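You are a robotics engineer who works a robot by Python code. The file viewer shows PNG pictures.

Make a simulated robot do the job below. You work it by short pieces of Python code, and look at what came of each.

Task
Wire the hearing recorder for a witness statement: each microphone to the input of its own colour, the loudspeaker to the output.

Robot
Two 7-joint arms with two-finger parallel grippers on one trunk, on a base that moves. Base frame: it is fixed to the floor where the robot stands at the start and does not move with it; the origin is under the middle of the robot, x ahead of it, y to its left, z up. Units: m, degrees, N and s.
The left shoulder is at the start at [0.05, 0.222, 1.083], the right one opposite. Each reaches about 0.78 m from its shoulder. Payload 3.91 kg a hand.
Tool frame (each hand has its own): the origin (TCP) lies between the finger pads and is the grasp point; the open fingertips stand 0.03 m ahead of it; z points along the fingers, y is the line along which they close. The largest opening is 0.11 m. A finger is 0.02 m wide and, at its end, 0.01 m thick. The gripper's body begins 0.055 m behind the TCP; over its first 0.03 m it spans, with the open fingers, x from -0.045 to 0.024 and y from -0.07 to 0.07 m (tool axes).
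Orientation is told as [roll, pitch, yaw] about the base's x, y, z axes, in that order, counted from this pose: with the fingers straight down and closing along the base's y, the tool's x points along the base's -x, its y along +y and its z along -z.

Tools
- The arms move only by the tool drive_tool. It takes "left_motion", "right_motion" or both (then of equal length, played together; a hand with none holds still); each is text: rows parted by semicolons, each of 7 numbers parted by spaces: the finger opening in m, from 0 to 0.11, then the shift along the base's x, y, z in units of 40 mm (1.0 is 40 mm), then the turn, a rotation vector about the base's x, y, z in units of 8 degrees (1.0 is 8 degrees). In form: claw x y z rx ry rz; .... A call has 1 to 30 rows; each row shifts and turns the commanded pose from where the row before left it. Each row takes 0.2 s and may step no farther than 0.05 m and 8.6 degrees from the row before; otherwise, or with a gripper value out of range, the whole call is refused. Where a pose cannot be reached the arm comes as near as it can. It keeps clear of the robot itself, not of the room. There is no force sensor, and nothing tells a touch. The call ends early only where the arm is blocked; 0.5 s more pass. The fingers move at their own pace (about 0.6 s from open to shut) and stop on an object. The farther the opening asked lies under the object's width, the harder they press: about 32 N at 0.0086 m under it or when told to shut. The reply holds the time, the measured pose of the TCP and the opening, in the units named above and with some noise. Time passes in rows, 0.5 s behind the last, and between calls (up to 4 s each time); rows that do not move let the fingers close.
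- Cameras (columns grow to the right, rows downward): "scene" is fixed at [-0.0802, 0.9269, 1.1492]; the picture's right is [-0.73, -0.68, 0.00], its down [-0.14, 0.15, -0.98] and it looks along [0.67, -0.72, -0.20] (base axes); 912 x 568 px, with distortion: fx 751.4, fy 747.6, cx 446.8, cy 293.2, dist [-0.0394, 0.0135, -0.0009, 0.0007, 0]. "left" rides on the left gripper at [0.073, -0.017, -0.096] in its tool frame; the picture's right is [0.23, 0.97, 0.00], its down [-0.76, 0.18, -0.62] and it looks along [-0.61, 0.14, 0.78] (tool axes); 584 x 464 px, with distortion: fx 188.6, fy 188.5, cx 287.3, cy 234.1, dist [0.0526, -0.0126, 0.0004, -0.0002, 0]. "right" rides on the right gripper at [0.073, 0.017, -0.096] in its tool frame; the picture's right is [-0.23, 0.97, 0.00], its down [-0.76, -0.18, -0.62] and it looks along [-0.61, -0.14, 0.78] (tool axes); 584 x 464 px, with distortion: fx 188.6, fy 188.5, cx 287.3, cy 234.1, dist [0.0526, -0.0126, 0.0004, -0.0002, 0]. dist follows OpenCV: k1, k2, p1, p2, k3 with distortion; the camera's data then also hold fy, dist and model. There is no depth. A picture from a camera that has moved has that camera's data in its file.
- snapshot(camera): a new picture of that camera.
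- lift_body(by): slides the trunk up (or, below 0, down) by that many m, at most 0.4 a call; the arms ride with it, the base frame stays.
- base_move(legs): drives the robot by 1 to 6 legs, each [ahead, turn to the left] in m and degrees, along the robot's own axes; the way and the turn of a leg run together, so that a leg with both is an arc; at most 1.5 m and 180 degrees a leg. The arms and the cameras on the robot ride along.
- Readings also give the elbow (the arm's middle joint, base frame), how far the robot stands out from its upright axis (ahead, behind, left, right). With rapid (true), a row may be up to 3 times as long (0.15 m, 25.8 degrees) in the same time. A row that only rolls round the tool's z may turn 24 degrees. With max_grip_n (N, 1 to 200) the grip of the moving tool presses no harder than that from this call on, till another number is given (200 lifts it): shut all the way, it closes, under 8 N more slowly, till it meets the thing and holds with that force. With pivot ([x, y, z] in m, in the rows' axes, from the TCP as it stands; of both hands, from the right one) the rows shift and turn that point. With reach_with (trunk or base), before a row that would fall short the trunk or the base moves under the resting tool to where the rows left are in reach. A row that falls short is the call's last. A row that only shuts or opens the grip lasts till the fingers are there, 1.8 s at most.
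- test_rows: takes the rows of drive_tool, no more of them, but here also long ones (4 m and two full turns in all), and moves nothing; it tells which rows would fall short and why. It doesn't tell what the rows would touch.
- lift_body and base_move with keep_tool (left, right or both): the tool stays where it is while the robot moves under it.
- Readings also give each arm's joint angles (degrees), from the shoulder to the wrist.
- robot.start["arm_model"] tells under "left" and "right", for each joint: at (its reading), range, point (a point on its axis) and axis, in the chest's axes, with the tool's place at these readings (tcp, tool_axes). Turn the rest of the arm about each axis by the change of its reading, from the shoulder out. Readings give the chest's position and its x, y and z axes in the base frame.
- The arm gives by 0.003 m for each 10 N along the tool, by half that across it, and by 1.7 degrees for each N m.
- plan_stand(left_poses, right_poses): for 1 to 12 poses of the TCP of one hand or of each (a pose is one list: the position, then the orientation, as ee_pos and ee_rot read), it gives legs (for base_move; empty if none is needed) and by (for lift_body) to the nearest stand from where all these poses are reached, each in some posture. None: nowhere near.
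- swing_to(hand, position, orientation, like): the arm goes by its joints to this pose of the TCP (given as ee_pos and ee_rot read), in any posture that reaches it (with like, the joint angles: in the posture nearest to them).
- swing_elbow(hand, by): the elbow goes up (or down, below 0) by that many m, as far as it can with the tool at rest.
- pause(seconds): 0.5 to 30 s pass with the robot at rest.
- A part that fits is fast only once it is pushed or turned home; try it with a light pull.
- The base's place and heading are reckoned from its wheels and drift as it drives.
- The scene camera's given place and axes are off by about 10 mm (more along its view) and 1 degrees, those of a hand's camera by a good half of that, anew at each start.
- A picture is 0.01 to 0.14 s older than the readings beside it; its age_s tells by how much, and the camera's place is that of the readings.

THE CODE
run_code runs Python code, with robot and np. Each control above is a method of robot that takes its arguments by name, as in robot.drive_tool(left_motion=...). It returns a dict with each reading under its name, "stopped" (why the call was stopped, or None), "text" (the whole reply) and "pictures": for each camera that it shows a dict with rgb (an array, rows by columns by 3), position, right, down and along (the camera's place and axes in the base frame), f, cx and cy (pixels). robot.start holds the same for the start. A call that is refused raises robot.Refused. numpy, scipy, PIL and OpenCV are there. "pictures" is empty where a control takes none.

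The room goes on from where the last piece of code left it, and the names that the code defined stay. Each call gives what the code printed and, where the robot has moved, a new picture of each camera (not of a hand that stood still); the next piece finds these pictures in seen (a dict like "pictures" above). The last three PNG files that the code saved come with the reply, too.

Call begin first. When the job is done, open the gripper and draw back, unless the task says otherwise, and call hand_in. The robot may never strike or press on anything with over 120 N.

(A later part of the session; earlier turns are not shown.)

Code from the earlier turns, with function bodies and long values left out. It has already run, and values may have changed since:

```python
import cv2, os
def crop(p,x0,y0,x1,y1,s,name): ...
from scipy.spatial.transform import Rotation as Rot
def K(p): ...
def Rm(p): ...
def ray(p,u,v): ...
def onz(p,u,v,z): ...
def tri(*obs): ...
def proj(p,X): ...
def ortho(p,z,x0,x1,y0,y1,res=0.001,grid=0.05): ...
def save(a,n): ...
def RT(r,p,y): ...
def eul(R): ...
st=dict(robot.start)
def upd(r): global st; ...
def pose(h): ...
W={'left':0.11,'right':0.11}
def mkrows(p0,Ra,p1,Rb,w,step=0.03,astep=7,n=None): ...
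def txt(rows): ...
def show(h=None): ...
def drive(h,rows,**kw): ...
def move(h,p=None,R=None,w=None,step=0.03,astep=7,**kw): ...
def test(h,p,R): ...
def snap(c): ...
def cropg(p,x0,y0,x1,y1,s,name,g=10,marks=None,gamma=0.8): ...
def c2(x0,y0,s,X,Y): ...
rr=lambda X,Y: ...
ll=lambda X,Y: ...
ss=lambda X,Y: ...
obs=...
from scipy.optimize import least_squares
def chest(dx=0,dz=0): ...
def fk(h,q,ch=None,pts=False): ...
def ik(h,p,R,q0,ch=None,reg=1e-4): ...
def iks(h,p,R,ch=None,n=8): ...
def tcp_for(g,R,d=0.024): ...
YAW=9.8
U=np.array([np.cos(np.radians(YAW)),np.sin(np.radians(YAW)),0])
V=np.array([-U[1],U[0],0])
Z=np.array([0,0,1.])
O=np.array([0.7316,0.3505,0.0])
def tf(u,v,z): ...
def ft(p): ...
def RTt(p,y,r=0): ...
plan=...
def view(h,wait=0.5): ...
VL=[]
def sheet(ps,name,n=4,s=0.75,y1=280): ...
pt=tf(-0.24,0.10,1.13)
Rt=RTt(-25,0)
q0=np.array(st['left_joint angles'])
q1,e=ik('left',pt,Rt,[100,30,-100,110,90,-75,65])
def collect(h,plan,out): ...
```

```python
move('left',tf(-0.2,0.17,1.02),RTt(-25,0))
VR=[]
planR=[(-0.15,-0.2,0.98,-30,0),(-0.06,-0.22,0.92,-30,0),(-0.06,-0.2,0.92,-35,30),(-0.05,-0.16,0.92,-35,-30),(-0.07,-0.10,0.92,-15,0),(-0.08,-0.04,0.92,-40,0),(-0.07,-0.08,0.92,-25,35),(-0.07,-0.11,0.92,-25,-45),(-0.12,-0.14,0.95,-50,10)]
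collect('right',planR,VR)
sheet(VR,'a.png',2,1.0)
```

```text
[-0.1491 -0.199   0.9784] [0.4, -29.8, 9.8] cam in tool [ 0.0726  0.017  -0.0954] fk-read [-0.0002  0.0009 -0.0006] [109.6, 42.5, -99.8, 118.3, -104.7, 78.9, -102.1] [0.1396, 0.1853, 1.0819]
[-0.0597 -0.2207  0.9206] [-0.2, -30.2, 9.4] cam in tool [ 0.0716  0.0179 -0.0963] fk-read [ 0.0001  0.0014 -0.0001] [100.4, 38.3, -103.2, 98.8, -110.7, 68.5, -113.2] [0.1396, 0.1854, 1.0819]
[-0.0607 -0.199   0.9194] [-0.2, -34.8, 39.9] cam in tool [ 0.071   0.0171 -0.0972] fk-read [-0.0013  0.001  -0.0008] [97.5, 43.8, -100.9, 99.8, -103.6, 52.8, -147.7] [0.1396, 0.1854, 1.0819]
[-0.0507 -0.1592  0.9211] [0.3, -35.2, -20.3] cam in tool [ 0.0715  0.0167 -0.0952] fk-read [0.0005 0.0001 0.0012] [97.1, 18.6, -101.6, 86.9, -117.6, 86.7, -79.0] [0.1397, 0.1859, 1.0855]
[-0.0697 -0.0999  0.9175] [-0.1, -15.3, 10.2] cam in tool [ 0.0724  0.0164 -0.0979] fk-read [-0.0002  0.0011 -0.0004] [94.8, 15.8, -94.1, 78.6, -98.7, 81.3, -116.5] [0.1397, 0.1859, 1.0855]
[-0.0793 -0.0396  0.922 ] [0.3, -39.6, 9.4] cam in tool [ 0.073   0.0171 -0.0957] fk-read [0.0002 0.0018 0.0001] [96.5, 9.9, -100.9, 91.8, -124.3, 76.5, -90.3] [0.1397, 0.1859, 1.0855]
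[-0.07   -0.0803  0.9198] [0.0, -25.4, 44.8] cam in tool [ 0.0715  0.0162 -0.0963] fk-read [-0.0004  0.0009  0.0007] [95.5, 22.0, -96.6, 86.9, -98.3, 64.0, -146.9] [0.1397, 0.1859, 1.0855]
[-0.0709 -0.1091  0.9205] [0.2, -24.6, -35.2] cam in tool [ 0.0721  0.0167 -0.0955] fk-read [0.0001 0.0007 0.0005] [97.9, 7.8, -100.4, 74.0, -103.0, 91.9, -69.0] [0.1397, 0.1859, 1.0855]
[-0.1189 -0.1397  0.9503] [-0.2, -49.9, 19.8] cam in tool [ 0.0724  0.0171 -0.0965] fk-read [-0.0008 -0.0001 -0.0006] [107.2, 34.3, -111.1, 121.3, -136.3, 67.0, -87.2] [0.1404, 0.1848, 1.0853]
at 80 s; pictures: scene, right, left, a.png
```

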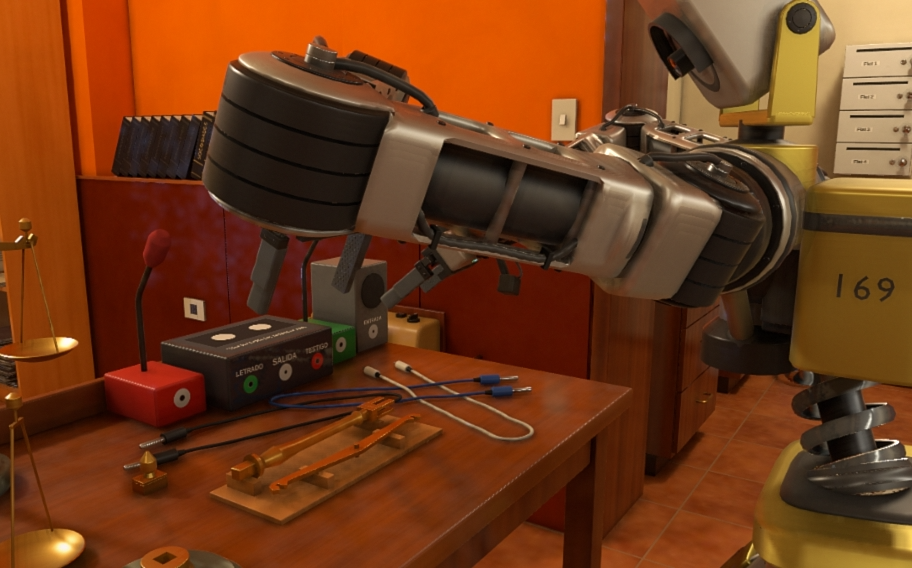

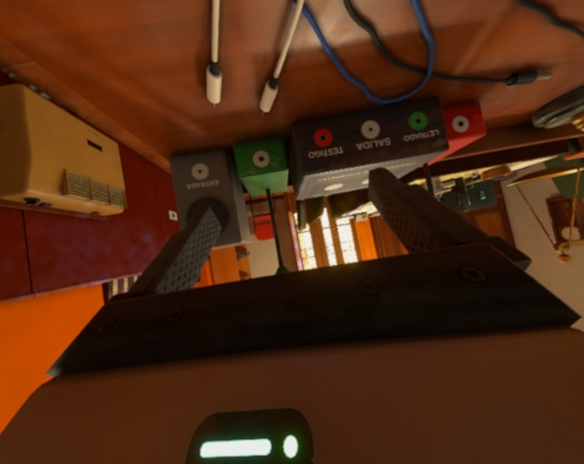

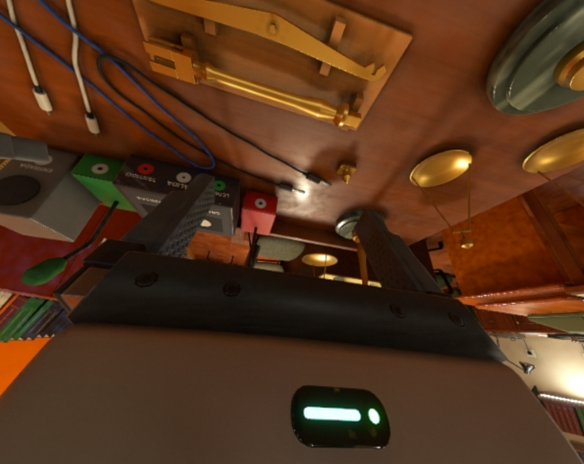

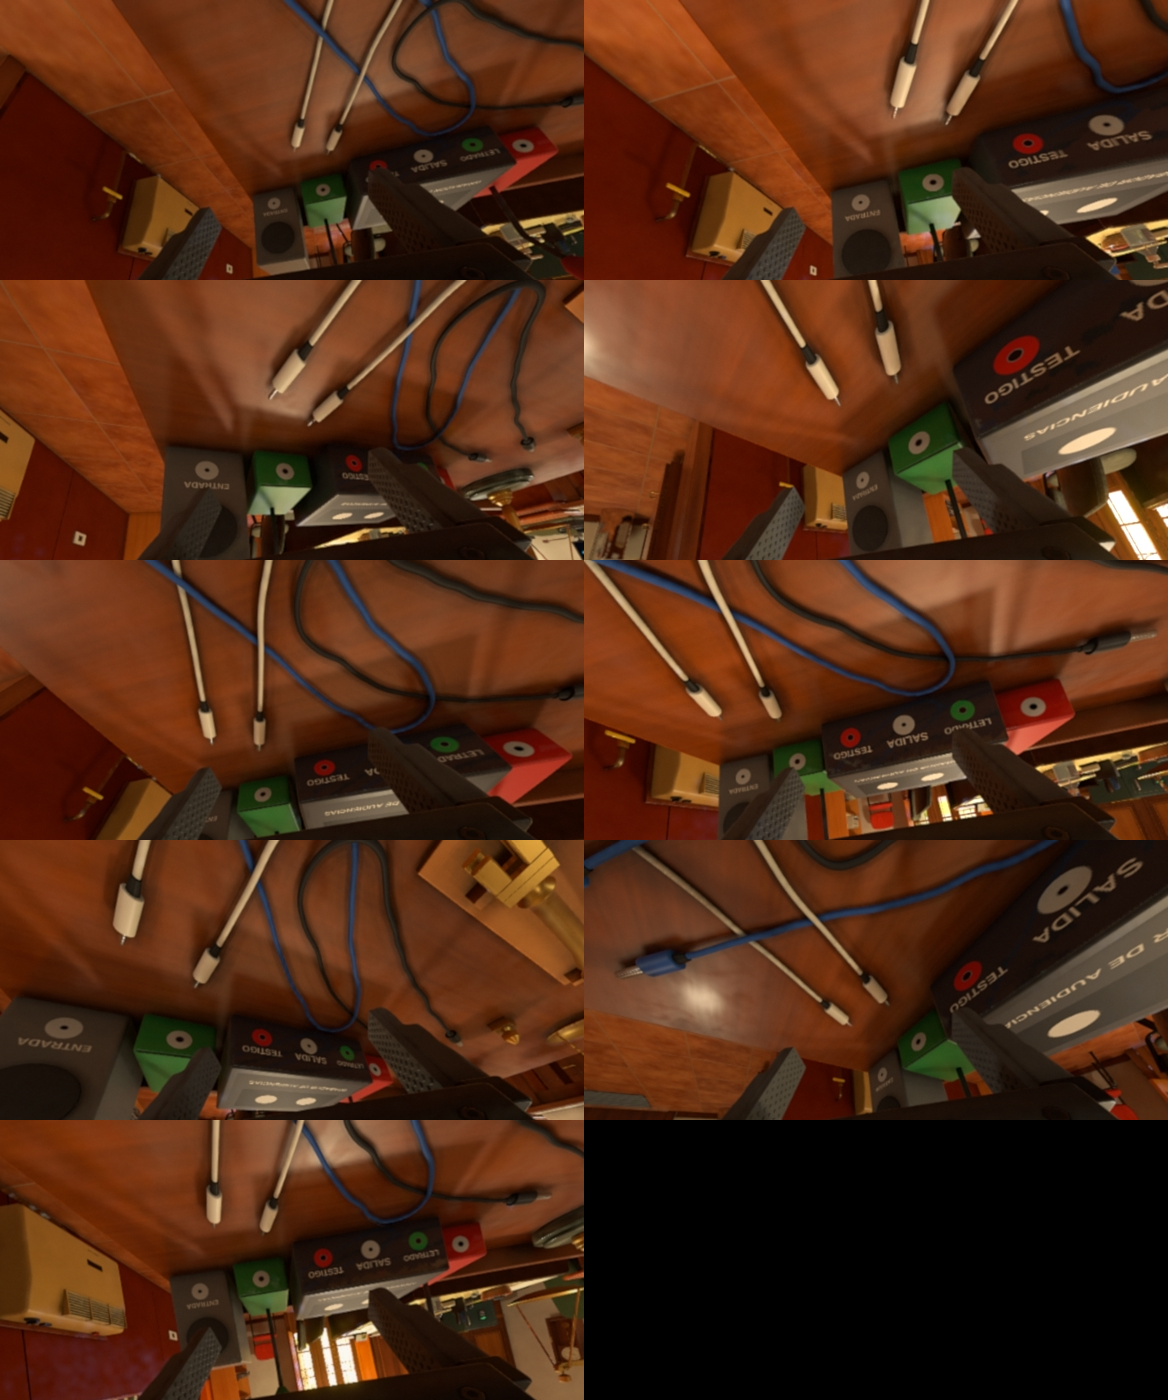

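```python
def projv(p,P):
    Xc=(P-p['position'])@Rm(p);k1,k2,p1,p2,k3=p['dist']
    x=Xc[...,0]/Xc[...,2];y=Xc[...,1]/Xc[...,2];r2=x*x+y*y;f=1+k1*r2+k2*r2*r2
    u=(x*f+2*p1*x*y+p2*(r2+2*x*x))*p['f']+p['cx'];v=(y*f+p1*(r2+2*y*y)+2*p2*x*y)*p['fy']+p['cy']
    bad=(Xc[...,2]<0.005)|(r2>4.5)
    return np.stack([np.where(bad,-100,u),v],-1)
def patch(p,c,ax,ay,hw,hh,res):
    xs=np.arange(-hw,hw+res/2,res);ys=np.arange(-hh,hh+res/2,res);X,Y=np.meshgrid(xs,ys)
    uv=projv(p,c+X[...,None]*ax+Y[...,None]*ay).astype(np.float32)
    return cv2.remap(p['rgb'],uv[...,0],uv[...,1],cv2.INTER_CUBIC)
SK={k:tri(*obs[k][:2])[0] for k in ['rmic','LET','SAL','TEST','gmic','spk']}
def fitring(p,c,rad=0.0118,search=0.012,ax=None):
    ax=-V if ax is None else ax
    res=0.0004;hw=0.03
    a=patch(p,c,ax,-Z,hw,hw,res).astype(np.float32);n=a.shape[0]
    a=np.sqrt(a+4)
    gx=cv2.Sobel(a,cv2.CV_32F,1,0,ksize=3);gy=cv2.Sobel(a,cv2.CV_32F,0,1,ksize=3)
    m=int(rad/res)+4;yy,xx=np.mgrid[-m:m+1,-m:m+1];r=np.hypot(xx,yy)+1e-6;k=np.exp(-(r-rad/res)**2/4)
    sc=0
    for ch in range(3): sc=sc+(cv2.filter2D(gx[...,ch],-1,(k*xx/r).astype(np.float32))+cv2.filter2D(gy[...,ch],-1,(k*yy/r).astype(np.float32)))**2
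    yy,xx=np.mgrid[:n,:n];sc[np.hypot(xx-n//2,yy-n//2)>search/res]=0
    j,i=np.unravel_index(sc.argmax(),sc.shape);cx,cy,rr_=float(i),float(j),rad/res
    th=np.linspace(0,2*np.pi,72,endpoint=False)
    for it in range(3):
        ds=np.arange(-8,8.01,0.25)
        X=(cx+np.outer(np.cos(th),rr_+ds)).astype(np.float32);Y=(cy+np.outer(np.sin(th),rr_+ds)).astype(np.float32)
        pr=cv2.remap(a**2,X,Y,cv2.INTER_LINEAR)
        dirc=np.median(pr[:,:8].mean(1)-pr[:,-8:].mean(1),0);dirc/=np.linalg.norm(dirc)+1e-9
        g=-np.gradient(pr@dirc,axis=1);g=cv2.GaussianBlur(g,(9,1),2)
        w=np.clip(g-0.5*g.max(1,keepdims=True),0,None);e=(w*ds).sum(1)/(w.sum(1)+1e-9)
        px=cx+np.cos(th)*(rr_+e);py=cy+np.sin(th)*(rr_+e)
        s=least_squares(lambda z:np.hypot(px-z[0],py-z[1])-z[2],[cx,cy,rr_],loss='cauchy',f_scale=0.7);cx,cy,rr_=s.x
    X3=c+(cx*res-hw)*ax-(cy*res-hw)*Z
    im=patch(p,c,ax,-Z,hw,hw,res).copy();cv2.circle(im,(int(cx*16),int(cy*16)),int(rr_*16),(0,255,255),1,cv2.LINE_AA,4)
    return projv(p,X3),rr_*res,np.sqrt(np.mean(s.fun**2))*res,im,X3
VA=VL+VR;rows=[];DET={}
for i,p in enumerate(VA):
    row=[]
    for k,c in SK.items():
        uv,r,e,im,X3=fitring(p,c);DET[i,k]=(uv,r,e)
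        im=cv2.resize(im,(110,110));cv2.putText(im,'%d %.1f %.2f'%(i,r*1e3,e*1e3),(1,10),0,0.35,(255,255,0),1);row.append(im)
    rows.append(np.hstack(row))
rows.append(rows[0]*0)
save(np.hstack([np.vstack(rows[:10]),np.vstack(rows[10:])]),'a.png')
```

```text
at 80 s; pictures: a.png
```

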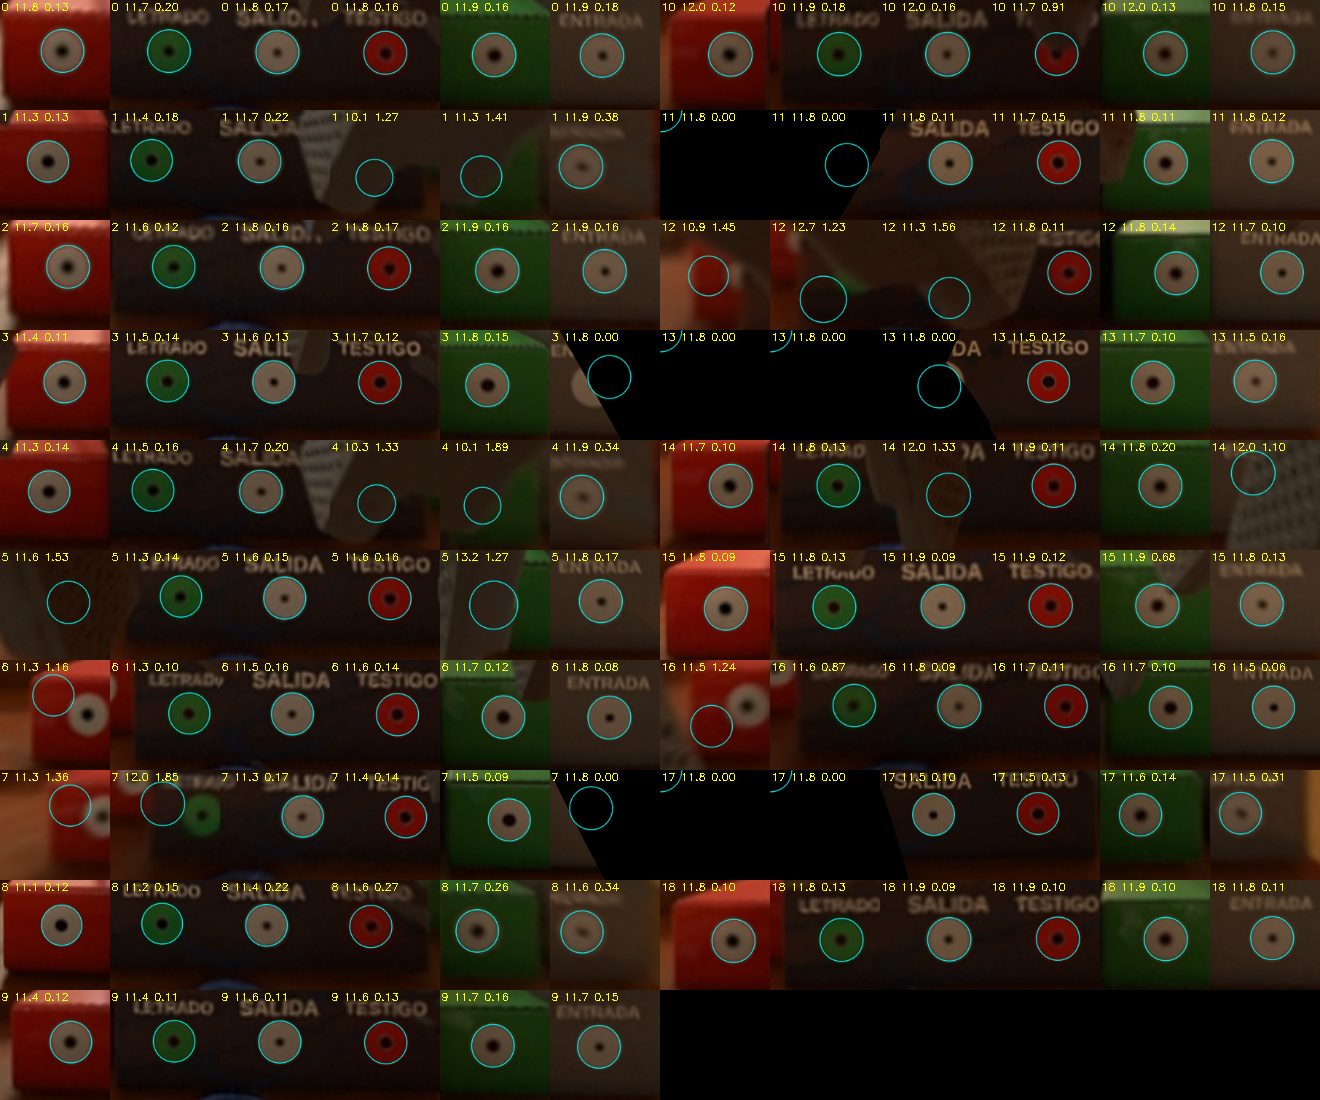

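```python
NOM={}
for h in('left','right'):
    vs=[p for p in VA if p['h']==h]
    NOM[h]=(np.mean([p['R'].T@(p['position']-p['tcp']) for p in vs],0),Rot.from_matrix([p['R'].T@Rm(p) for p in vs]).mean().as_matrix())
    print(h,NOM[h][0],np.std([p['R'].T@(p['position']-p['tcp']) for p in vs],0),np.std([Rot.from_matrix(NOM[h][1].T@p['R'].T@Rm(p)).as_rotvec(degrees=True) for p in vs],0))
def corr(p,x,mode='cam'):
    q=dict(p)
    if mode=='cam': c,Rc=p['position'],Rm(p)
    else: c,Rc=p['tcp']+p['R']@NOM[p['h']][0],p['R']@NOM[p['h']][1]
    q['position']=c+Rc@x[:3];R2=Rc@Rot.from_rotvec(x[3:6]).as_matrix();q['right'],q['down'],q['along']=R2.T
    return q
keys=list(SK)
good=[(i,k) for (i,k),(uv,r,e) in DET.items() if 0.00004<e<0.0004 and 0.011<r<0.0125]
def res(x,mode):
    cs=[corr(p,x[:6] if p['h']=='left' else x[6:12],mode) for p in VA]
    return np.concatenate([projv(cs[i],x[12+3*keys.index(k):15+3*keys.index(k)])-DET[i,k][0] for i,k in good])
for mode in('tcp','cam'):
    s=least_squares(res,np.r_[np.zeros(12),np.concatenate([SK[k] for k in keys])],args=(mode,),loss='soft_l1',f_scale=0.5)
    print(mode,'rms',np.sqrt(np.mean(s.fun**2)),s.x[:3],np.degrees(s.x[3:6]),s.x[6:9],np.degrees(s.x[9:12]))
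    for j,k in enumerate(keys): print(k,ft(s.x[12+3*j:15+3*j]))
rr2=s.fun.reshape(-1,2)
for i in range(len(VA)): print(i,[np.round(rr2[j],1).tolist() for j,(a,k) in enumerate(good) if a==i])
print(np.sqrt(np.diag(np.linalg.inv(s.jac.T@s.jac)))[:18]*np.sqrt(np.mean(s.fun**2)))
```

```text
left [ 0.0734 -0.0155 -0.0954] [0.0011 0.0009 0.0007] [0.0575 0.0694 0.0536]
right [ 0.072   0.0169 -0.0962] [0.0006 0.0005 0.0008] [0.0676 0.0605 0.0499]
tcp rms 0.37160621009980566 [-0.0048  0.0014  0.0009] [-0.5186  0.8427  0.0148] [0.0016 0.0034 0.0074] [ 0.1281 -0.231   0.2069]
rmic [0.0461 0.1455 0.8319]
LET [0.0148 0.06   0.8321]
SAL [ 0.0145 -0.0039  0.8321]
TEST [ 0.0131 -0.0677  0.8324]
gmic [ 0.0422 -0.1544  0.8324]
spk [ 0.0509 -0.2479  0.8326]
cam rms 0.5558177806355242 [-0.0046  0.0049  0.0002] [-0.0255  0.7303 -0.0403] [0.0019 0.0041 0.007 ] [ 0.0761 -0.3574  0.2867]
rmic [0.0474 0.1459 0.8325]
LET [0.0156 0.0601 0.8328]
SAL [ 0.0144 -0.0042  0.833 ]
TEST [ 0.0133 -0.0683  0.8333]
gmic [ 0.042  -0.1552  0.8335]
spk [ 0.0497 -0.2478  0.834 ]
0 [[-0.4, 0.5], [-0.3, 0.5], [-0.3, 0.4], [-0.3, 0.4], [-0.2, 0.4], [-0.2, 0.3]]
1 [[-0.2, 0.1], [-0.2, -0.1], [-0.3, -0.1], [-0.4, 0.1]]
2 [[1.2, -0.2], [1.4, -0.4], [1.5, -0.4], [1.6, -0.5], [1.7, -0.5], [1.8, -0.7]]
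3 [[-0.9, 0.3], [-1.0, 0.0], [-1.1, -0.1], [-1.2, -0.1], [-1.1, -0.0]]
4 [[0.2, 0.1], [0.2, -0.1], [0.1, -0.0], [-0.3, 0.2]]
5 [[-0.2, 0.5], [-0.3, 0.5], [-0.2, 0.5], [-0.1, 0.2]]
6 [[-0.3, 0.3], [0.1, 0.3], [0.5, 0.5], [1.3, 0.5], [2.6, 0.5]]
7 [[0.5, -0.0], [0.8, -0.0], [1.8, 0.1]]
8 [[0.0, -0.2], [0.1, -0.3], [-0.0, -0.2], [0.0, -0.0], [0.1, 0.2], [0.0, 0.1]]
9 [[-0.2, -0.7], [-0.2, -1.0], [-0.2, -1.0], [-0.1, -1.0], [0.1, -0.8], [0.2, -0.8]]
10 [[0.7, -0.1], [0.7, -0.1], [0.5, 0.1], [0.1, 0.2], [0.2, 0.1]]
11 [[-0.6, -0.4], [-0.8, -0.2], [-0.9, -0.1], [-0.5, -0.3]]
12 [[-0.7, -0.1], [-0.7, -0.0], [-0.2, -0.1]]
13 [[0.7, -0.1], [0.1, 0.3], [-0.0, 0.1]]
14 [[-0.3, -0.2], [-0.0, -0.2], [0.1, -0.1], [0.3, -0.2]]
15 [[0.5, 0.4], [0.5, 0.3], [0.3, 0.3], [0.3, 0.3], [0.4, 0.0]]
16 [[0.4, -0.5], [0.3, -0.4], [0.0, -0.3], [-0.1, -0.3]]
17 [[0.4, 0.1], [-0.1, 0.4], [-0.2, 0.3], [-0.3, 0.0]]
18 [[-0.4, -0.2], [-0.4, -0.0], [-0.4, 0.2], [-0.4, 0.2], [-0.3, 0.3], [-0.0, 0.3]]
[0.0008 0.0009 0.0006 0.0029 0.0026 0.0016 0.0007 0.0008 0.0005 0.0027 0.0023 0.0016 0.0008 0.0007 0.0009 0.0006 0.0005 0.0009]
at 80 s; pictures: none, as the robot has not moved
```

```python
def chain(vs,pl):
    c=[tf(*pl[0][:3])]
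    for k in range(1,len(vs)): c.append(c[-1]+tf(*pl[k][:3])-vs[k-1]['tcp'])
    return c
for p,c in zip(VL[2:],chain(VL[2:],plan)): p['cmd']=c
for p,c in zip(VR,chain(VR,planR)): p['cmd']=c
for grp in (VL[2:],VR):
    off=np.mean([p['tcp']-p['cmd'] for p in grp],0)
    for p in grp: p['cmd']=p['cmd']+off
for p in VL[:2]: p['cmd']=p['tcp']
for p in VA:
    p['fk']=fk(p['h'],p['q'],p['ch'])[0];p['Rc']=Rm(p)@NOM[p['h']][1].T;p['ctcp']=p['position']-p['Rc']@NOM[p['h']][0]
def mk(p,x,t):
    q=dict(p);c=t+p['Rc']@NOM[p['h']][0];Rc=Rm(p)
    q['position']=c+Rc@x[:3];R2=Rc@Rot.from_rotvec(x[3:6]).as_matrix();q['right'],q['down'],q['along']=R2.T
    return q
def res2(x,src):
    cs=[mk(p,x[:6] if p['h']=='left' else x[6:12],np.mean([p[s] for s in src],0)) for p in VA]
    return np.concatenate([projv(cs[i],x[12+3*keys.index(k):15+3*keys.index(k)])-DET[i,k][0] for i,k in good if i>=2])
for src in (['tcp'],['ctcp'],['fk'],['cmd'],['tcp','ctcp'],['tcp','fk'],['tcp','cmd','fk'],['tcp','ctcp','fk','cmd']):
    s2=least_squares(res2,s.x,args=(src,));print(src,np.sqrt(np.mean(s2.fun**2)),s2.x[:3],np.degrees(s2.x[3:6]),s2.x[6:9],np.degrees(s2.x[9:12]))
for p in VA: print(np.round((p['tcp']-p['cmd'])*1e3,1),np.round((p['ctcp']-p['cmd'])*1e3,1),np.round((p['fk']-p['cmd'])*1e3,1))
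```

```text
['tcp'] 0.36736514960201655 [-0.0053  0.0011  0.0006] [-0.6775  0.9055  0.0333] [0.0015 0.0043 0.0075] [ 0.2464 -0.1927  0.192 ]
['ctcp'] 0.5415360840892978 [-0.0055  0.0053  0.0005] [0.1065 0.9335 0.0819] [0.0016 0.0042 0.0069] [ 0.0984 -0.3293  0.3296]
['fk'] 0.43763892017584 [-0.0045  0.0053  0.0005] [0.0098 0.6756 0.1217] [0.0012 0.0064 0.0069] [ 0.575  -0.4727  0.3546]
['cmd'] 0.4181694686572428 [-0.0058  0.002   0.0014] [-0.117   0.5543  0.3117] [0.001  0.0024 0.0094] [ 0.3485 -0.6608  0.481 ]
['tcp', 'ctcp'] 0.31227136173002246 [-0.0054  0.0032  0.0006] [-0.2839  0.9176  0.0563] [0.0015 0.0042 0.0072] [ 0.1722 -0.2602  0.2608]
['tcp', 'fk'] 0.25116603668768467 [-0.0049  0.0032  0.0005] [-0.3313  0.789   0.0768] [0.0013 0.0053 0.0072] [ 0.4107 -0.3311  0.2732]
['tcp', 'cmd', 'fk'] 0.20081422372566055 [-0.0052  0.0028  0.0008] [-0.2591  0.7108  0.1551] [0.0012 0.0043 0.0079] [ 0.3894 -0.4406  0.3423]
['tcp', 'ctcp', 'fk', 'cmd'] 0.21770073107807042 [-0.0053  0.0034  0.0008] [-0.1659  0.7656  0.1365] [0.0013 0.0043 0.0077] [ 0.3161 -0.4123  0.339 ]
[0. 0. 0.] [-0.9  0.8 -0.4] [-0.9  0.7  0. ]
[0. 0. 0.] [ 1.2  0.4 -0.7] [ 0.1  0.3 -0.4]
[ 0.5 -2.2 -0.8] [ 1.7 -2.7  0.3] [ 0.6 -0.7  0.1]
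[ 0.6 -0.5  0.1] [ 0.4  1.2 -1.2] [ 0.1  0.8 -2.1]
[-0.2 -0.4 -0.9] [ 0.6 -0.7 -0.3] [ 1.5 -0.3  1.4]
[-0.  -0.7 -0.1] [-0.4 -0.8 -0.7] [ 0.3 -1.1 -0.6]
[-0.8 -0.1  1.4] [-1.8 -1.4  0.9] [-0.1 -0.5  0.8]
[0.2 1.6 0.6] [ 0.5 -0.4  0.6] [ 0.5  0.5 -0. ]
[ 0.2  0.9 -0.2] [-0.2  1.  -0. ] [-0.2  2.1 -0.7]
[-0.5  1.4 -0.4] [-0.3  1.5  1.9] [-0.5  1.4  0.5]
[ 0.6 -1.1 -0.4] [ 0.5 -1.  -1.3] [ 0.2 -0.2  0.2]
[ 0.9 -1.7  0.2] [ 1.  -0.4  0.3] [ 0.6 -0.3  0.3]
[ 0.1 -0.8 -0.4] [ 0.2 -0.3  1. ] [-0.   0.4  1. ]
[-0.7 -0.1  0.7] [-0.  -0.8  0.1] [-0.4 -0.1 -0.5]
[-0.5  0.1 -1.8] [-1.2 -0.7 -0.3] [-0.6  1.1 -1.4]
[0.1 0.6 0.2] [-0.2  0.7 -0.6] [-0.3  2.4  0. ]
[0.2 0.3 0. ] [0.9 0.1 0.2] [ 0.   1.5 -0.4]
[-0.9  1.1  0.5] [-0.7  0.9 -0.2] [-0.3  1.5  0.1]
[0.2 1.5 0.8] [-0.3  1.5  0.8] [0.3 1.4 1.8]
at 80 s; pictures: none, as the robot has not moved
```

```python
sA=least_squares(res2,s.x,args=(['tcp','cmd','fk','ctcp'],))
CAL={'left':sA.x[:6],'right':sA.x[6:12]}
SK={k:sA.x[12+3*j:15+3*j] for j,k in enumerate(keys)}
for k in keys: print(k,SK[k],ft(SK[k]))
CA=[mk(p,CAL[p['h']],np.mean([p[s_] for s_ in ['tcp','cmd','fk','ctcp']],0)) for p in VA]
# refine each view's translation on the sockets
def refine(q,dets,sig=0.0005):
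    def f(d):
        z=dict(q);z['position']=q['position']+d
        return np.r_[np.concatenate([(projv(z,SK[k])-uv)/0.15 for k,uv in dets]),d/sig]
    d=least_squares(f,np.zeros(3)).x;z=dict(q);z['position']=q['position']+d;z['d']=d;return z
CA=[refine(q,[(k,DET[i,k][0]) for a,k in good if a==i]) for i,q in enumerate(CA)]
def tile(ims,n):
    ims=list(ims)
    while len(ims)%n: ims.append(ims[0]*0)
    return np.vstack([np.hstack(ims[i:i+n]) for i in range(0,len(ims),n)])
def top(p,c,hw=0.05,hh=0.04,res=0.00025,g=0.01,ax=None,ay=None,gam=0.75):
    ax=-V if ax is None else ax; ay=-U if ay is None else ay
    a=patch(p,c,ax,ay,hw,hh,res);a=(255*(a/255.)**gam).astype(np.uint8);o=a.copy()
    if g:
      for x in np.arange(-int(hw/g+1e-6),int(hw/g+1e-6)+1)*g: i=int(round((x+hw)/res));cv2.line(o,(i,0),(i,a.shape[0]),(0,255,255) if abs(x)<1e-9 else (255,255,255),1)
      for y in np.arange(-int(hh/g+1e-6),int(hh/g+1e-6)+1)*g: i=int(round((y+hh)/res));cv2.line(o,(0,i),(a.shape[1],i),(0,255,255) if abs(y)<1e-9 else (255,255,255),1)
    return cv2.addWeighted(a,0.75,o,0.25,0)
c=tf(-0.045,-0.16,0.808)
save(tile([top(CA[i],c) for i in (3,5,6,11,12,13,15,16,17)],3),'a.png')
c=tf(-0.02,0.22,0.81)
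save(tile([top(CA[i],c,0.07,0.06,0.0003) for i in (1,4,2,3,15,9)],3),'b.png')
```

```text
rmic [0.7538 0.5018 0.8319] [0.0477 0.1453 0.8319]
LET [0.7369 0.4118 0.8323] [0.0157 0.0595 0.8323]
SAL [0.7465 0.3484 0.8325] [ 0.0143 -0.0047  0.8325]
TEST [0.7561 0.2852 0.8326] [ 0.013  -0.0686  0.8326]
gmic [0.7991 0.2046 0.8326] [ 0.0417 -0.1553  0.8326]
spk [0.8228 0.1144 0.8328] [ 0.0497 -0.2482  0.8328]
at 80 s; pictures: a.png, b.png
```

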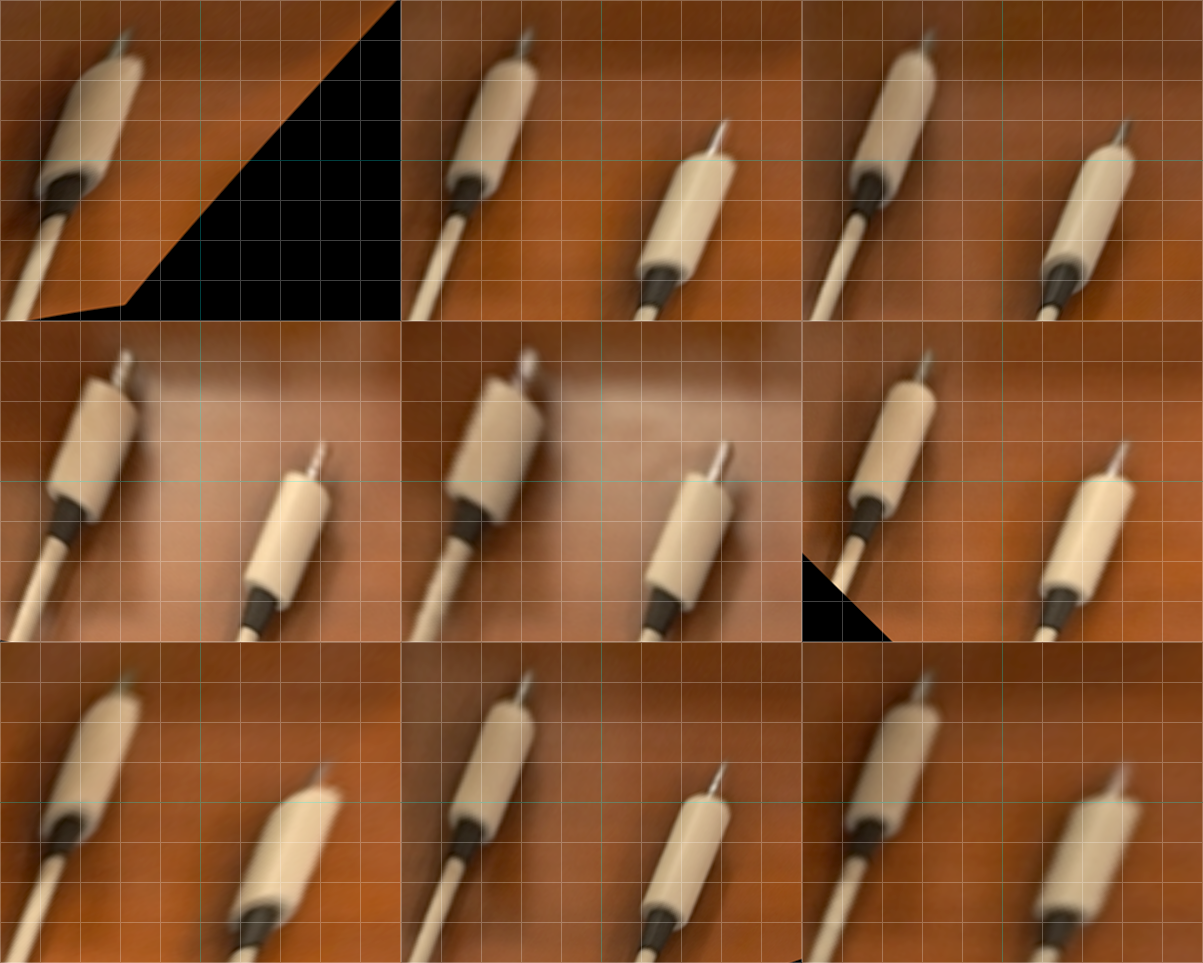

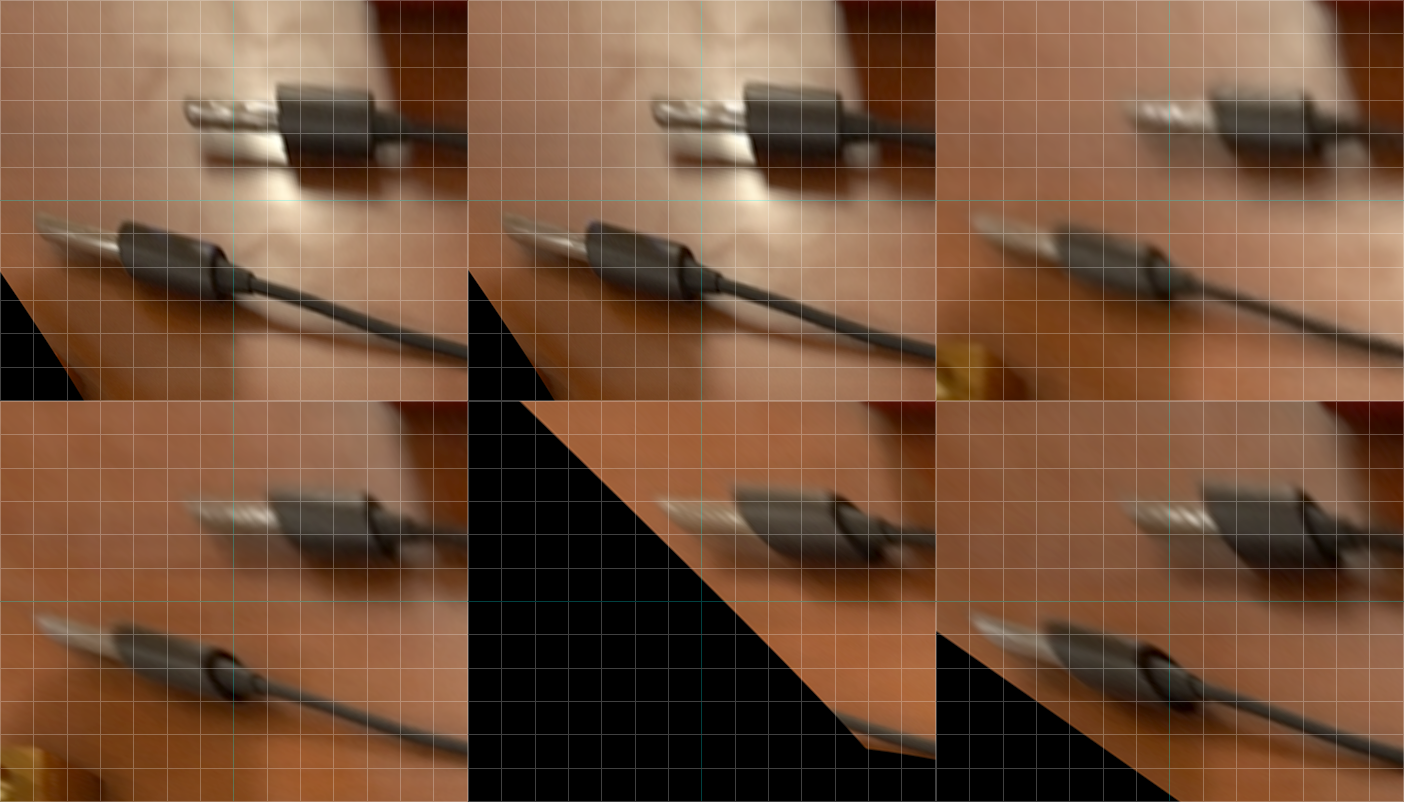

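```python
ZT=0.8025
CMD={}
def est(h,n=1):
    # averaged pose estimate from all sources
    upd(robot.pause(seconds=0.5));p=robot.snapshot(camera=h)['pictures'][h]
    Rc=Rm(p)@NOM[h][1].T
    t=np.mean([st[h+'_ee_pos'],fk(h,st[h+'_joint angles'])[0],p['position']-Rc@NOM[h][0]],0)
    return t,Rot.from_matrix([Rc,pose(h)[1]]).mean().as_matrix()
for h in('left','right'): CMD[h]=est(h)
print(CMD['right'][0],VR[-1]['cmd'])
CMD['right']=((CMD['right'][0]+VR[-1]['cmd'])/2,CMD['right'][1])
def go(h,p=None,R=None,w=None,step=0.03,astep=7,n=None,**kw):
    p0,Ra=CMD[h];p=p0 if p is None else np.array(p,float);R=Ra if R is None else R
    if w is not None: W[h]=w
    r=drive(h,mkrows(p0,Ra,p,R,W[h],step,astep,n),**kw)
    CMD[h]=(p,R)
    e=np.array(st[h+'_ee_pos'])-p;ea=np.linalg.norm(Rot.from_matrix(pose(h)[1]@R.T).as_rotvec(degrees=True))
    if r['stopped'] or 'short' in r['text']:
        print(r['text']);CMD[h]=pose(h);raise RuntimeError('stopped')
    if np.linalg.norm(e)>0.004 or ea>1.5: print('pose error',h,e,ea)
    return r
def tst(h,*path):
    p0,Ra=CMD[h];rows=[]
    for p,R in path: rows+=mkrows(p0,Ra,p,R,W[h],0.049,8.4);p0,Ra=np.array(p),R
    t=robot.test_rows(**{h+'_motion':txt(rows[:30])})['text'];print(h,len(rows),t);return 'every row' in t
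def cview(h,wait=0.5,free=True):
    p=view(h,wait)
    p['fk']=fk(h,p['q'],p['ch'])[0];p['Rc']=Rm(p)@NOM[h][1].T;p['ctcp']=p['position']-p['Rc']@NOM[h][0];p['cmd']=CMD[h][0]
    t=np.mean([p[s_] for s_ in (['tcp','cmd','fk','ctcp'] if free else ['tcp','fk','ctcp'])],0)
    q=mk(p,CAL[h],t);q['T']=t;return q
def autoref(q,ks=None,sig=0.0007,verbose=True):
    d=[]
    for k in ks or keys:
        uv=projv(q,SK[k])
        if not(10<uv[0]<574 and 10<uv[1]<280): continue
        uv,r,e,im,X3=fitring(q,SK[k],search=0.006)
        if 0.00004<e<0.0003 and 0.0112<r<0.0123: d.append((k,uv))
    if not d: print('no rings');return q
    z=refine(q,d,sig)
    if verbose: print('ref',q['h'],np.round(z['d']*1e3,1),[(k,np.round(projv(z,SK[k])-uv,1).tolist()) for k,uv in d])
    return z
def dirv(y): return np.cos(np.radians(y))*U+np.sin(np.radians(y))*V
def grasp_pose(tip,yaw,back,tilt,clear):
    R=RTt(-tilt,yaw);F=np.array(tip)-dirv(yaw)*back;F[2]=ZT+clear+0.01*np.sin(np.radians(tilt))
    return F-0.03*R[:,2],R
W1tip=tf(-0.03525,-0.1915,0.808)
pg,Rg=grasp_pose(W1tip,-22.2,0.030,24,0.0005)
po,Ro=tf(-0.075,-0.045,0.875),RTt(-35,-80)
tst('right',(pg+Z*0.03,Rg),(pg,Rg));tst('left',(po+Z*0.08+V*0.05,Ro),(po,Ro))
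```

```text
[0.638  0.1925 0.9506] [0.638  0.1911 0.9495]
right 6 every row is in reach
left 12 every row is in reach
at 81 s; pictures: scene
```

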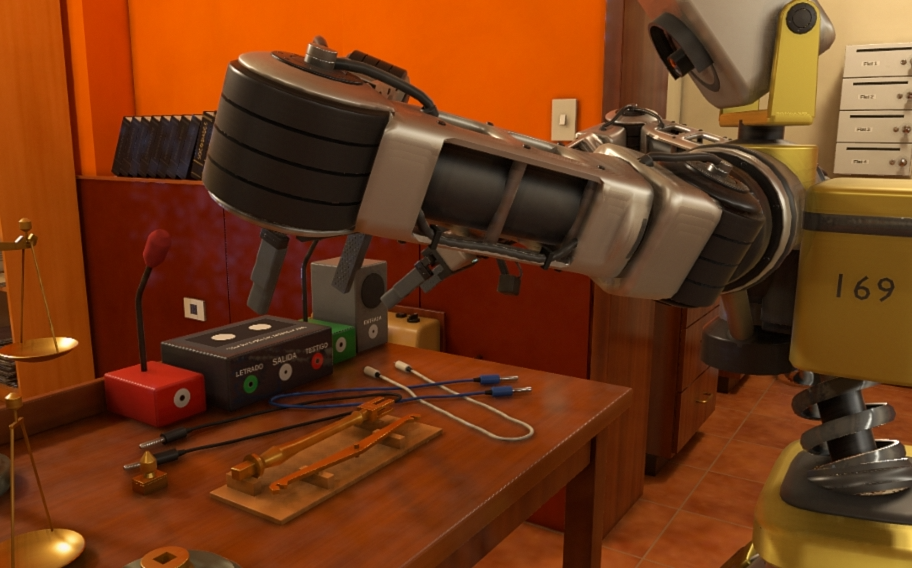

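```python
def handboxes(h,w):
    s=-1 if h=='left' else 1
    return [((-0.01,w/2,-0.02),(0.01,w/2+0.011,0.03)),((-0.01,-w/2-0.011,-0.02),(0.01,-w/2,0.03)),
            ((-0.012,w/2,-0.055),(0.012,w/2+0.017,-0.02)),((-0.012,-w/2-0.017,-0.055),(0.012,-w/2,-0.02)),
            ((-0.045,-0.07,-0.115),(0.024,0.07,-0.055)),((-0.048,-0.048,-0.24),(0.048,0.048,-0.115)),
            ((0.055,s*0.017-0.02,-0.13),(0.105,s*0.017+0.02,-0.083))]
def boxpts(b,d=0.012):
    g=[np.linspace(a,c,max(2,int(np.ceil((c-a)/d))+1)) for a,c in zip(*b)]
    P=np.stack(np.meshgrid(*g,indexing='ij'),-1).reshape(-1,3)
    return P[(np.isclose(P,b[0])|np.isclose(P,b[1])).any(1)]
from functools import lru_cache
@lru_cache(None)
def handpts(h,w): return np.vstack([boxpts(b) for b in handboxes(h,w)])
OB={'table':((-0.39,-0.33,0.7),(0.3,1,ZT)),'rec':((0.013,-0.106,0.8),(0.15,0.098,0.871)),'rmic':((0.047,0.11,0.8),(0.14,0.181,0.854)),'gmic':((0.041,-0.191,0.8),(0.135,-0.12,0.854)),
'spk':((0.049,-0.29,0.8),(0.135,-0.206,0.94)),'board':((-0.25,-0.005,0.8),(-0.125,0.275,0.85)),'finial':((-0.092,0.262,0.8),(-0.05,0.305,0.852)),
'pan':((0.035,0.245,0.905),(0.14,0.35,1.12)),'scale':((-0.03,0.33,0.8),(0.15,0.5,0.84)),'rneck':((0.06,0.125,0.85),(0.13,0.165,1.04)),'gneck':((0.055,-0.175,0.85),(0.13,-0.135,1.04)),'pan2':((-0.18,0.37,0.8),(-0.07,0.48,1.03))}
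MT=np.array([U,V,Z])
def bd(P,b): 
    q=np.maximum(np.array(b[0])-P,P-np.array(b[1]));return (np.linalg.norm(np.maximum(q,0),axis=1)+np.minimum(q.max(1),0)).min()
def clear(h,p,R,w=None,other=None):
    w=round(W[h] if w is None else w,3);P=handpts(h,w)@R.T+p;Q=(P-O)@MT.T
    d={k:bd(Q,b) for k,b in OB.items()}
    o='left' if h=='right' else 'right';po,Ro=other or CMD[o]
    Po=(P-po)@Ro;d['hand']=min(bd(Po,b) for b in handboxes(o,W[o]))
    return d
def pclear(h,*path,w=None,other=None,start=None):
    p0,Ra=start or CMD[h];best={}
    for p,R in path:
        rv=Rot.from_matrix(R@Ra.T).as_rotvec()
        for s_ in np.linspace(0,1,10):
            for k,v in clear(h,p0+(p-p0)*s_,Rot.from_rotvec(rv*s_).as_matrix()@Ra,w,other).items(): best[k]=min(best.get(k,9),v)
        p0,Ra=p,R
    print(h,'clear',{k:round(float(v),4) for k,v in sorted(best.items(),key=lambda x:x[1])[:4]});return best
def vcam(h,p,R):
    q=dict(VL[0] if h=='left' else VR[0]);q['position']=p+R@NOM[h][0];q['right'],q['down'],q['along']=(R@NOM[h][1]).T;return q
def occl(h,p,R,w,X,C,skip=0.004):
    t=np.linspace(skip/np.linalg.norm(C-X),0.93,80)[:,None];P=(X+(C-X)*t-p)@R
    return min(bd(P,b) for b in handboxes(h,w)[:5])
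def observer(h,X,works,ww=0.012,w=0.0,axis=U,yaws=None,margin=0.025,n=4000,seed=0):
    o='left' if h=='right' else 'right';rs=np.random.RandomState(seed);out=[];sg=1 if h=='left' else -1
    for i in range(n):
        az=np.radians(rs.uniform(45,110));el=np.radians(rs.uniform(8,40));d=rs.uniform(0.12,0.26)
        lat=np.cross(Z,axis)*sg
        C=X+d*(np.cos(el)*(-axis*np.cos(az)+lat*np.sin(az))+Z*np.sin(el))
        R=RTt(rs.uniform(-60,-10),rs.uniform(*(yaws or ((-100,20) if h=='left' else (-20,40)))));p=C-R@NOM[h][0]
        q=vcam(h,p,R);uv=projv(q,np.array([X,X+Z*0.001]))
        if not(50<uv[0,0]<534 and 35<uv[0,1]<215): continue
        out.append((np.linalg.norm(uv[1]-uv[0])*np.sin(min(az,np.pi/2))**0.5,p,R,C,uv[0],np.degrees([az,el]),d))
    out.sort(key=lambda x:-x[0])
    for sc,p,R,C,uv,ae,d in out:
        if min(min(clear(h,p,R,w,wk).values()) for wk in works)<margin: continue
        if occl(h,p,R,w,X,C)<0.006 or occl(o,*works[0],ww,X,C)<0.002: continue
        Q=((X+(C-X)*np.linspace(0.1,1,40)[:,None])-O)@MT.T
        if min(bd(Q,b) for b in OB.values())<0.003: continue
        print('obs',h,ft(p),eul(R)-[0,0,YAW],'px/mm',round(sc,2),uv,ae,d);return p,R
W['right']=0.03
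po,Ro=observer('left',W1tip,[(pg,Rg),(pg+Z*0.05,Rg)],ww=0.03)
W['left']=0.0
pclear('right',(pg+Z*0.03,Rg),(pg,Rg));pclear('left',(po+Z*0.07+V*0.03,Ro),(po,Ro),other=(pg,Rg));tst('left',(po+Z*0.07+V*0.03,Ro),(po,Ro))
```

```text
obs left [ 0.0269 -0.0496  0.9372] [  0.     -49.5462 -45.0424] px/mm 1.18 [131.1144  48.835 ] [81.1082 31.7235] 0.2570963479376821
right clear {'table': 0.0005, 'rec': 0.0553, 'gmic': 0.0857, 'gneck': 0.0872}
left clear {'rec': 0.0391, 'hand': 0.0415, 'rneck': 0.0557, 'gneck': 0.0589}
left 9 every row is in reach
at 81 s; pictures: scene
```

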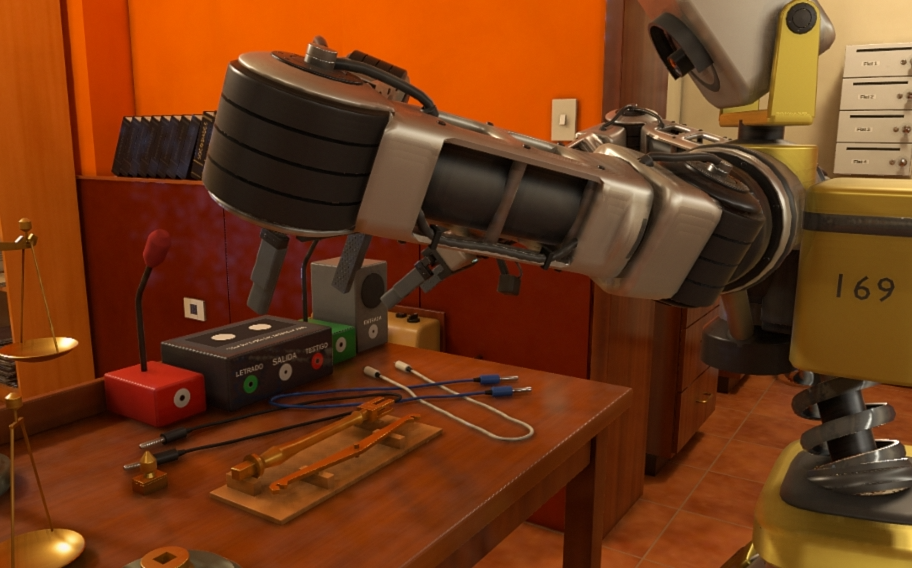

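```python
go('right',pg+Z*0.06,Rg,w=0.03);go('right',pg+Z*0.015,step=0.015)
go('left',po+Z*0.07+V*0.03,Ro,w=0.0);go('left',po)
a=autoref(cview('right'));b=autoref(cview('left'));show()
def fingerlines(p,R,w):
    L=[]
    for sg in(1,-1):
        for y in (w/2,w/2+0.01):
            L.append(np.array([[-0.01,sg*y,0.0],[-0.01,sg*y,0.03],[0.01,sg*y,0.03],[0.01,sg*y,0.0]])@R.T+p)
    return L
def zoom(q,X,hw,s,lines=(),pts=(),gam=0.7,flip=True,hh=None):
    hh=hh or hw
    c=projv(q,np.array(X));x0,y0=int(round(c[0]))-hw,int(round(c[1]))-hh
    M=np.array([[1/s,0,x0+0.5/s-0.5],[0,1/s,y0+0.5/s-0.5]])
    a=cv2.warpAffine(q['rgb'],M,(2*hw*s,2*hh*s),flags=cv2.INTER_CUBIC|cv2.WARP_INVERSE_MAP);a=(255*(a/255.)**gam).astype(np.uint8)
    f=lambda P:((projv(q,np.array(P))-[x0,y0]+0.5)*s-0.5)
    for L in lines: cv2.polylines(a,[(f(L)*16).astype(np.int32)],False,(0,255,255),1,cv2.LINE_AA,4)
    for P in pts: cv2.circle(a,tuple((f(P)*16).astype(int).tolist()),32,(0,255,0),-1,cv2.LINE_AA,4)
    if flip and q['h']!='scene': a=np.ascontiguousarray(a[::-1,::-1])
    return a
FL=fingerlines(a['T'],a['Rc'],0.03)
save(np.hstack([zoom(a,W1tip-dirv(-22)*0.025+Z*0.01,45,7,FL,[W1tip]),zoom(b,W1tip-dirv(-22)*0.025+Z*0.01,45,7,FL,[W1tip])]),'a.png')
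```

```text
ref right [ 0.1 -0.4 -0.3] [('TEST', [-0.0, -0.0])]
ref left [-0.2 -0.8  0.3] [('TEST', [-0.0, 0.0])]
left [0.7663, 0.308, 0.9371] [0.2, -49.4, -35.5] w 0.0003 q [87.7, 22.6, -91.4, 71.3, 84.2, -37.8, 5.8] elb [0.4109, 0.5521, 1.0778]
right [0.6892, 0.1652, 0.8495] [0.1, -24.2, -12.3] w 0.0299 q [96.2, 23.5, -110.8, 90.0, -109.5, 72.1, -85.2] elb [0.5211, -0.079, 1.1105]
at 89 s; pictures: scene, right, left, a.png
```

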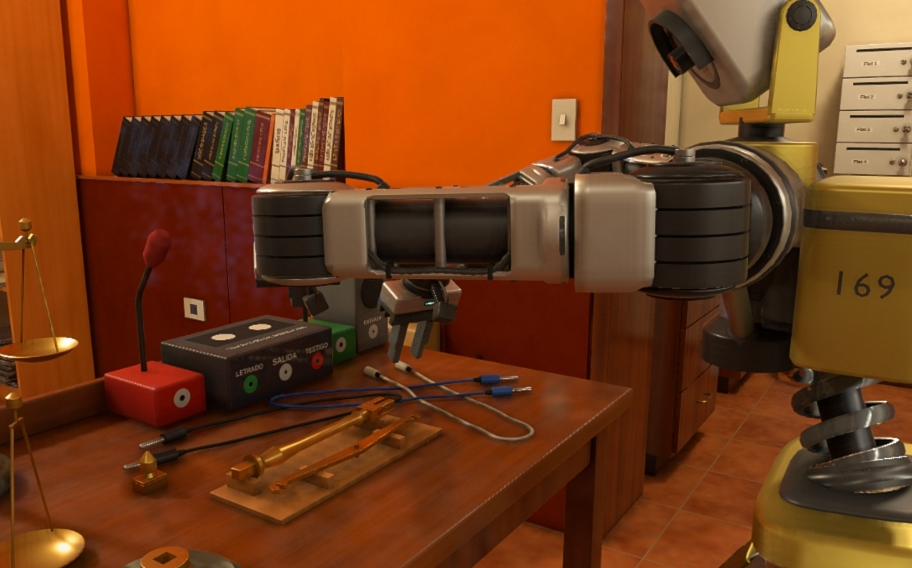

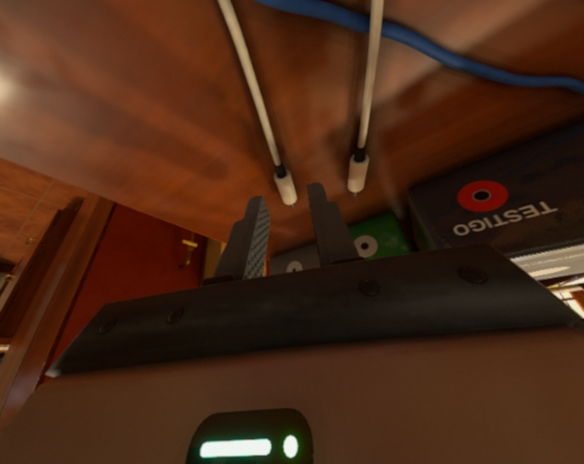

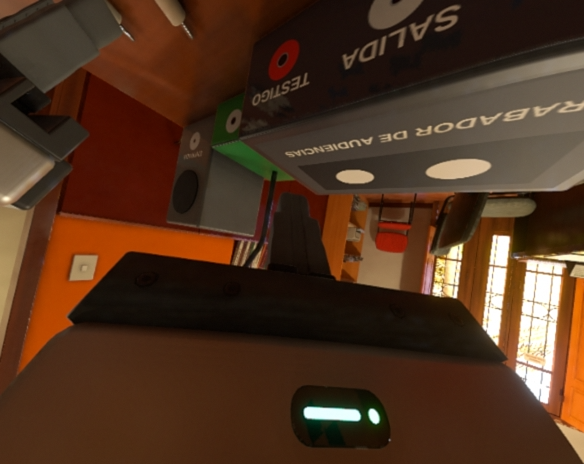

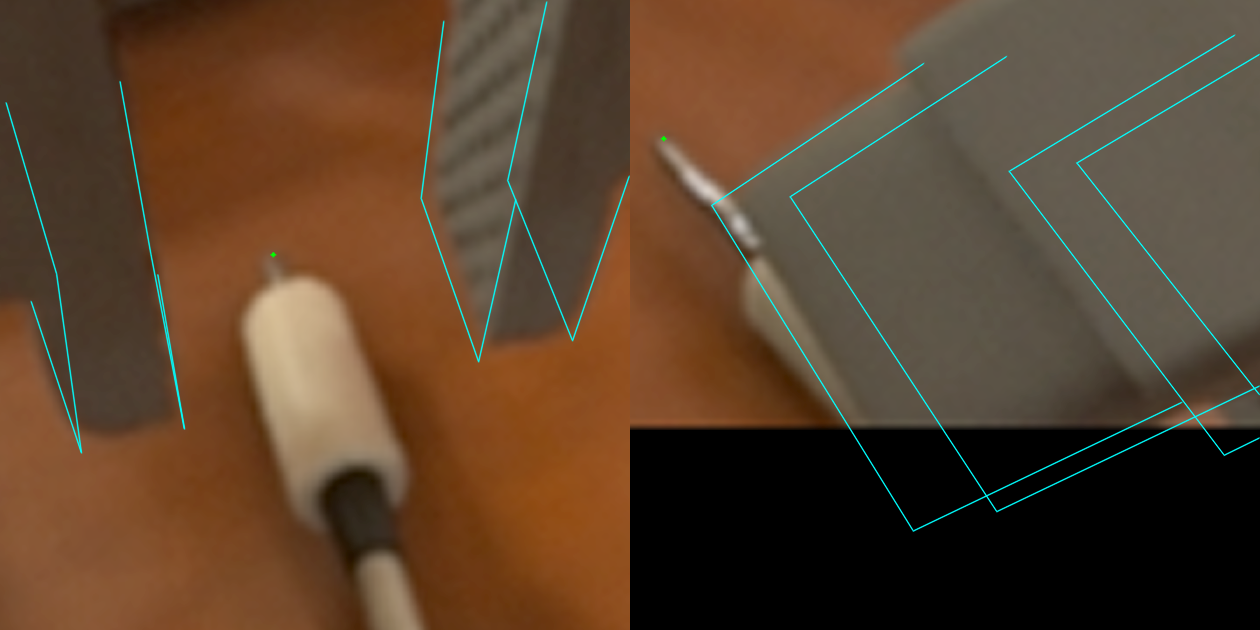

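```python
C=po+Ro@NOM['left'][0]+np.array([0,0,-0.005])-U*0.01
Ro2=RTt(-38,-58);po2=C-Ro2@NOM['left'][0]
pclear('left',(po2,Ro2),other=(pg,Rg))
go('left',po2,Ro2)
go('right',pg+Z*0.003,step=0.006)
a=autoref(cview('right'));b=autoref(cview('left'));print(a['T']-CMD['right'][0])
FL=fingerlines(a['T'],a['Rc'],0.03)
X=W1tip-dirv(-22)*0.025+Z*0.005
save(np.vstack([np.hstack([zoom(a,X,35,9,L,[W1tip]),zoom(b,X,45,7,L,[W1tip])]) for L in (FL,[])]),'a.png')
```

```text
left clear {'rec': 0.0077, 'hand': 0.02, 'gmic': 0.0568, 'gneck': 0.0582}
ref right [ 0.  -0.3 -0.3] [('TEST', [-0.0, -0.0])]
ref left [ 0.1 -0.6  0.1] [('SAL', [0.0, 0.1]), ('TEST', [-0.0, -0.1])]
[ 0.0004  0.0003 -0.0003]
at 92 s; pictures: scene, right, left, a.png
```

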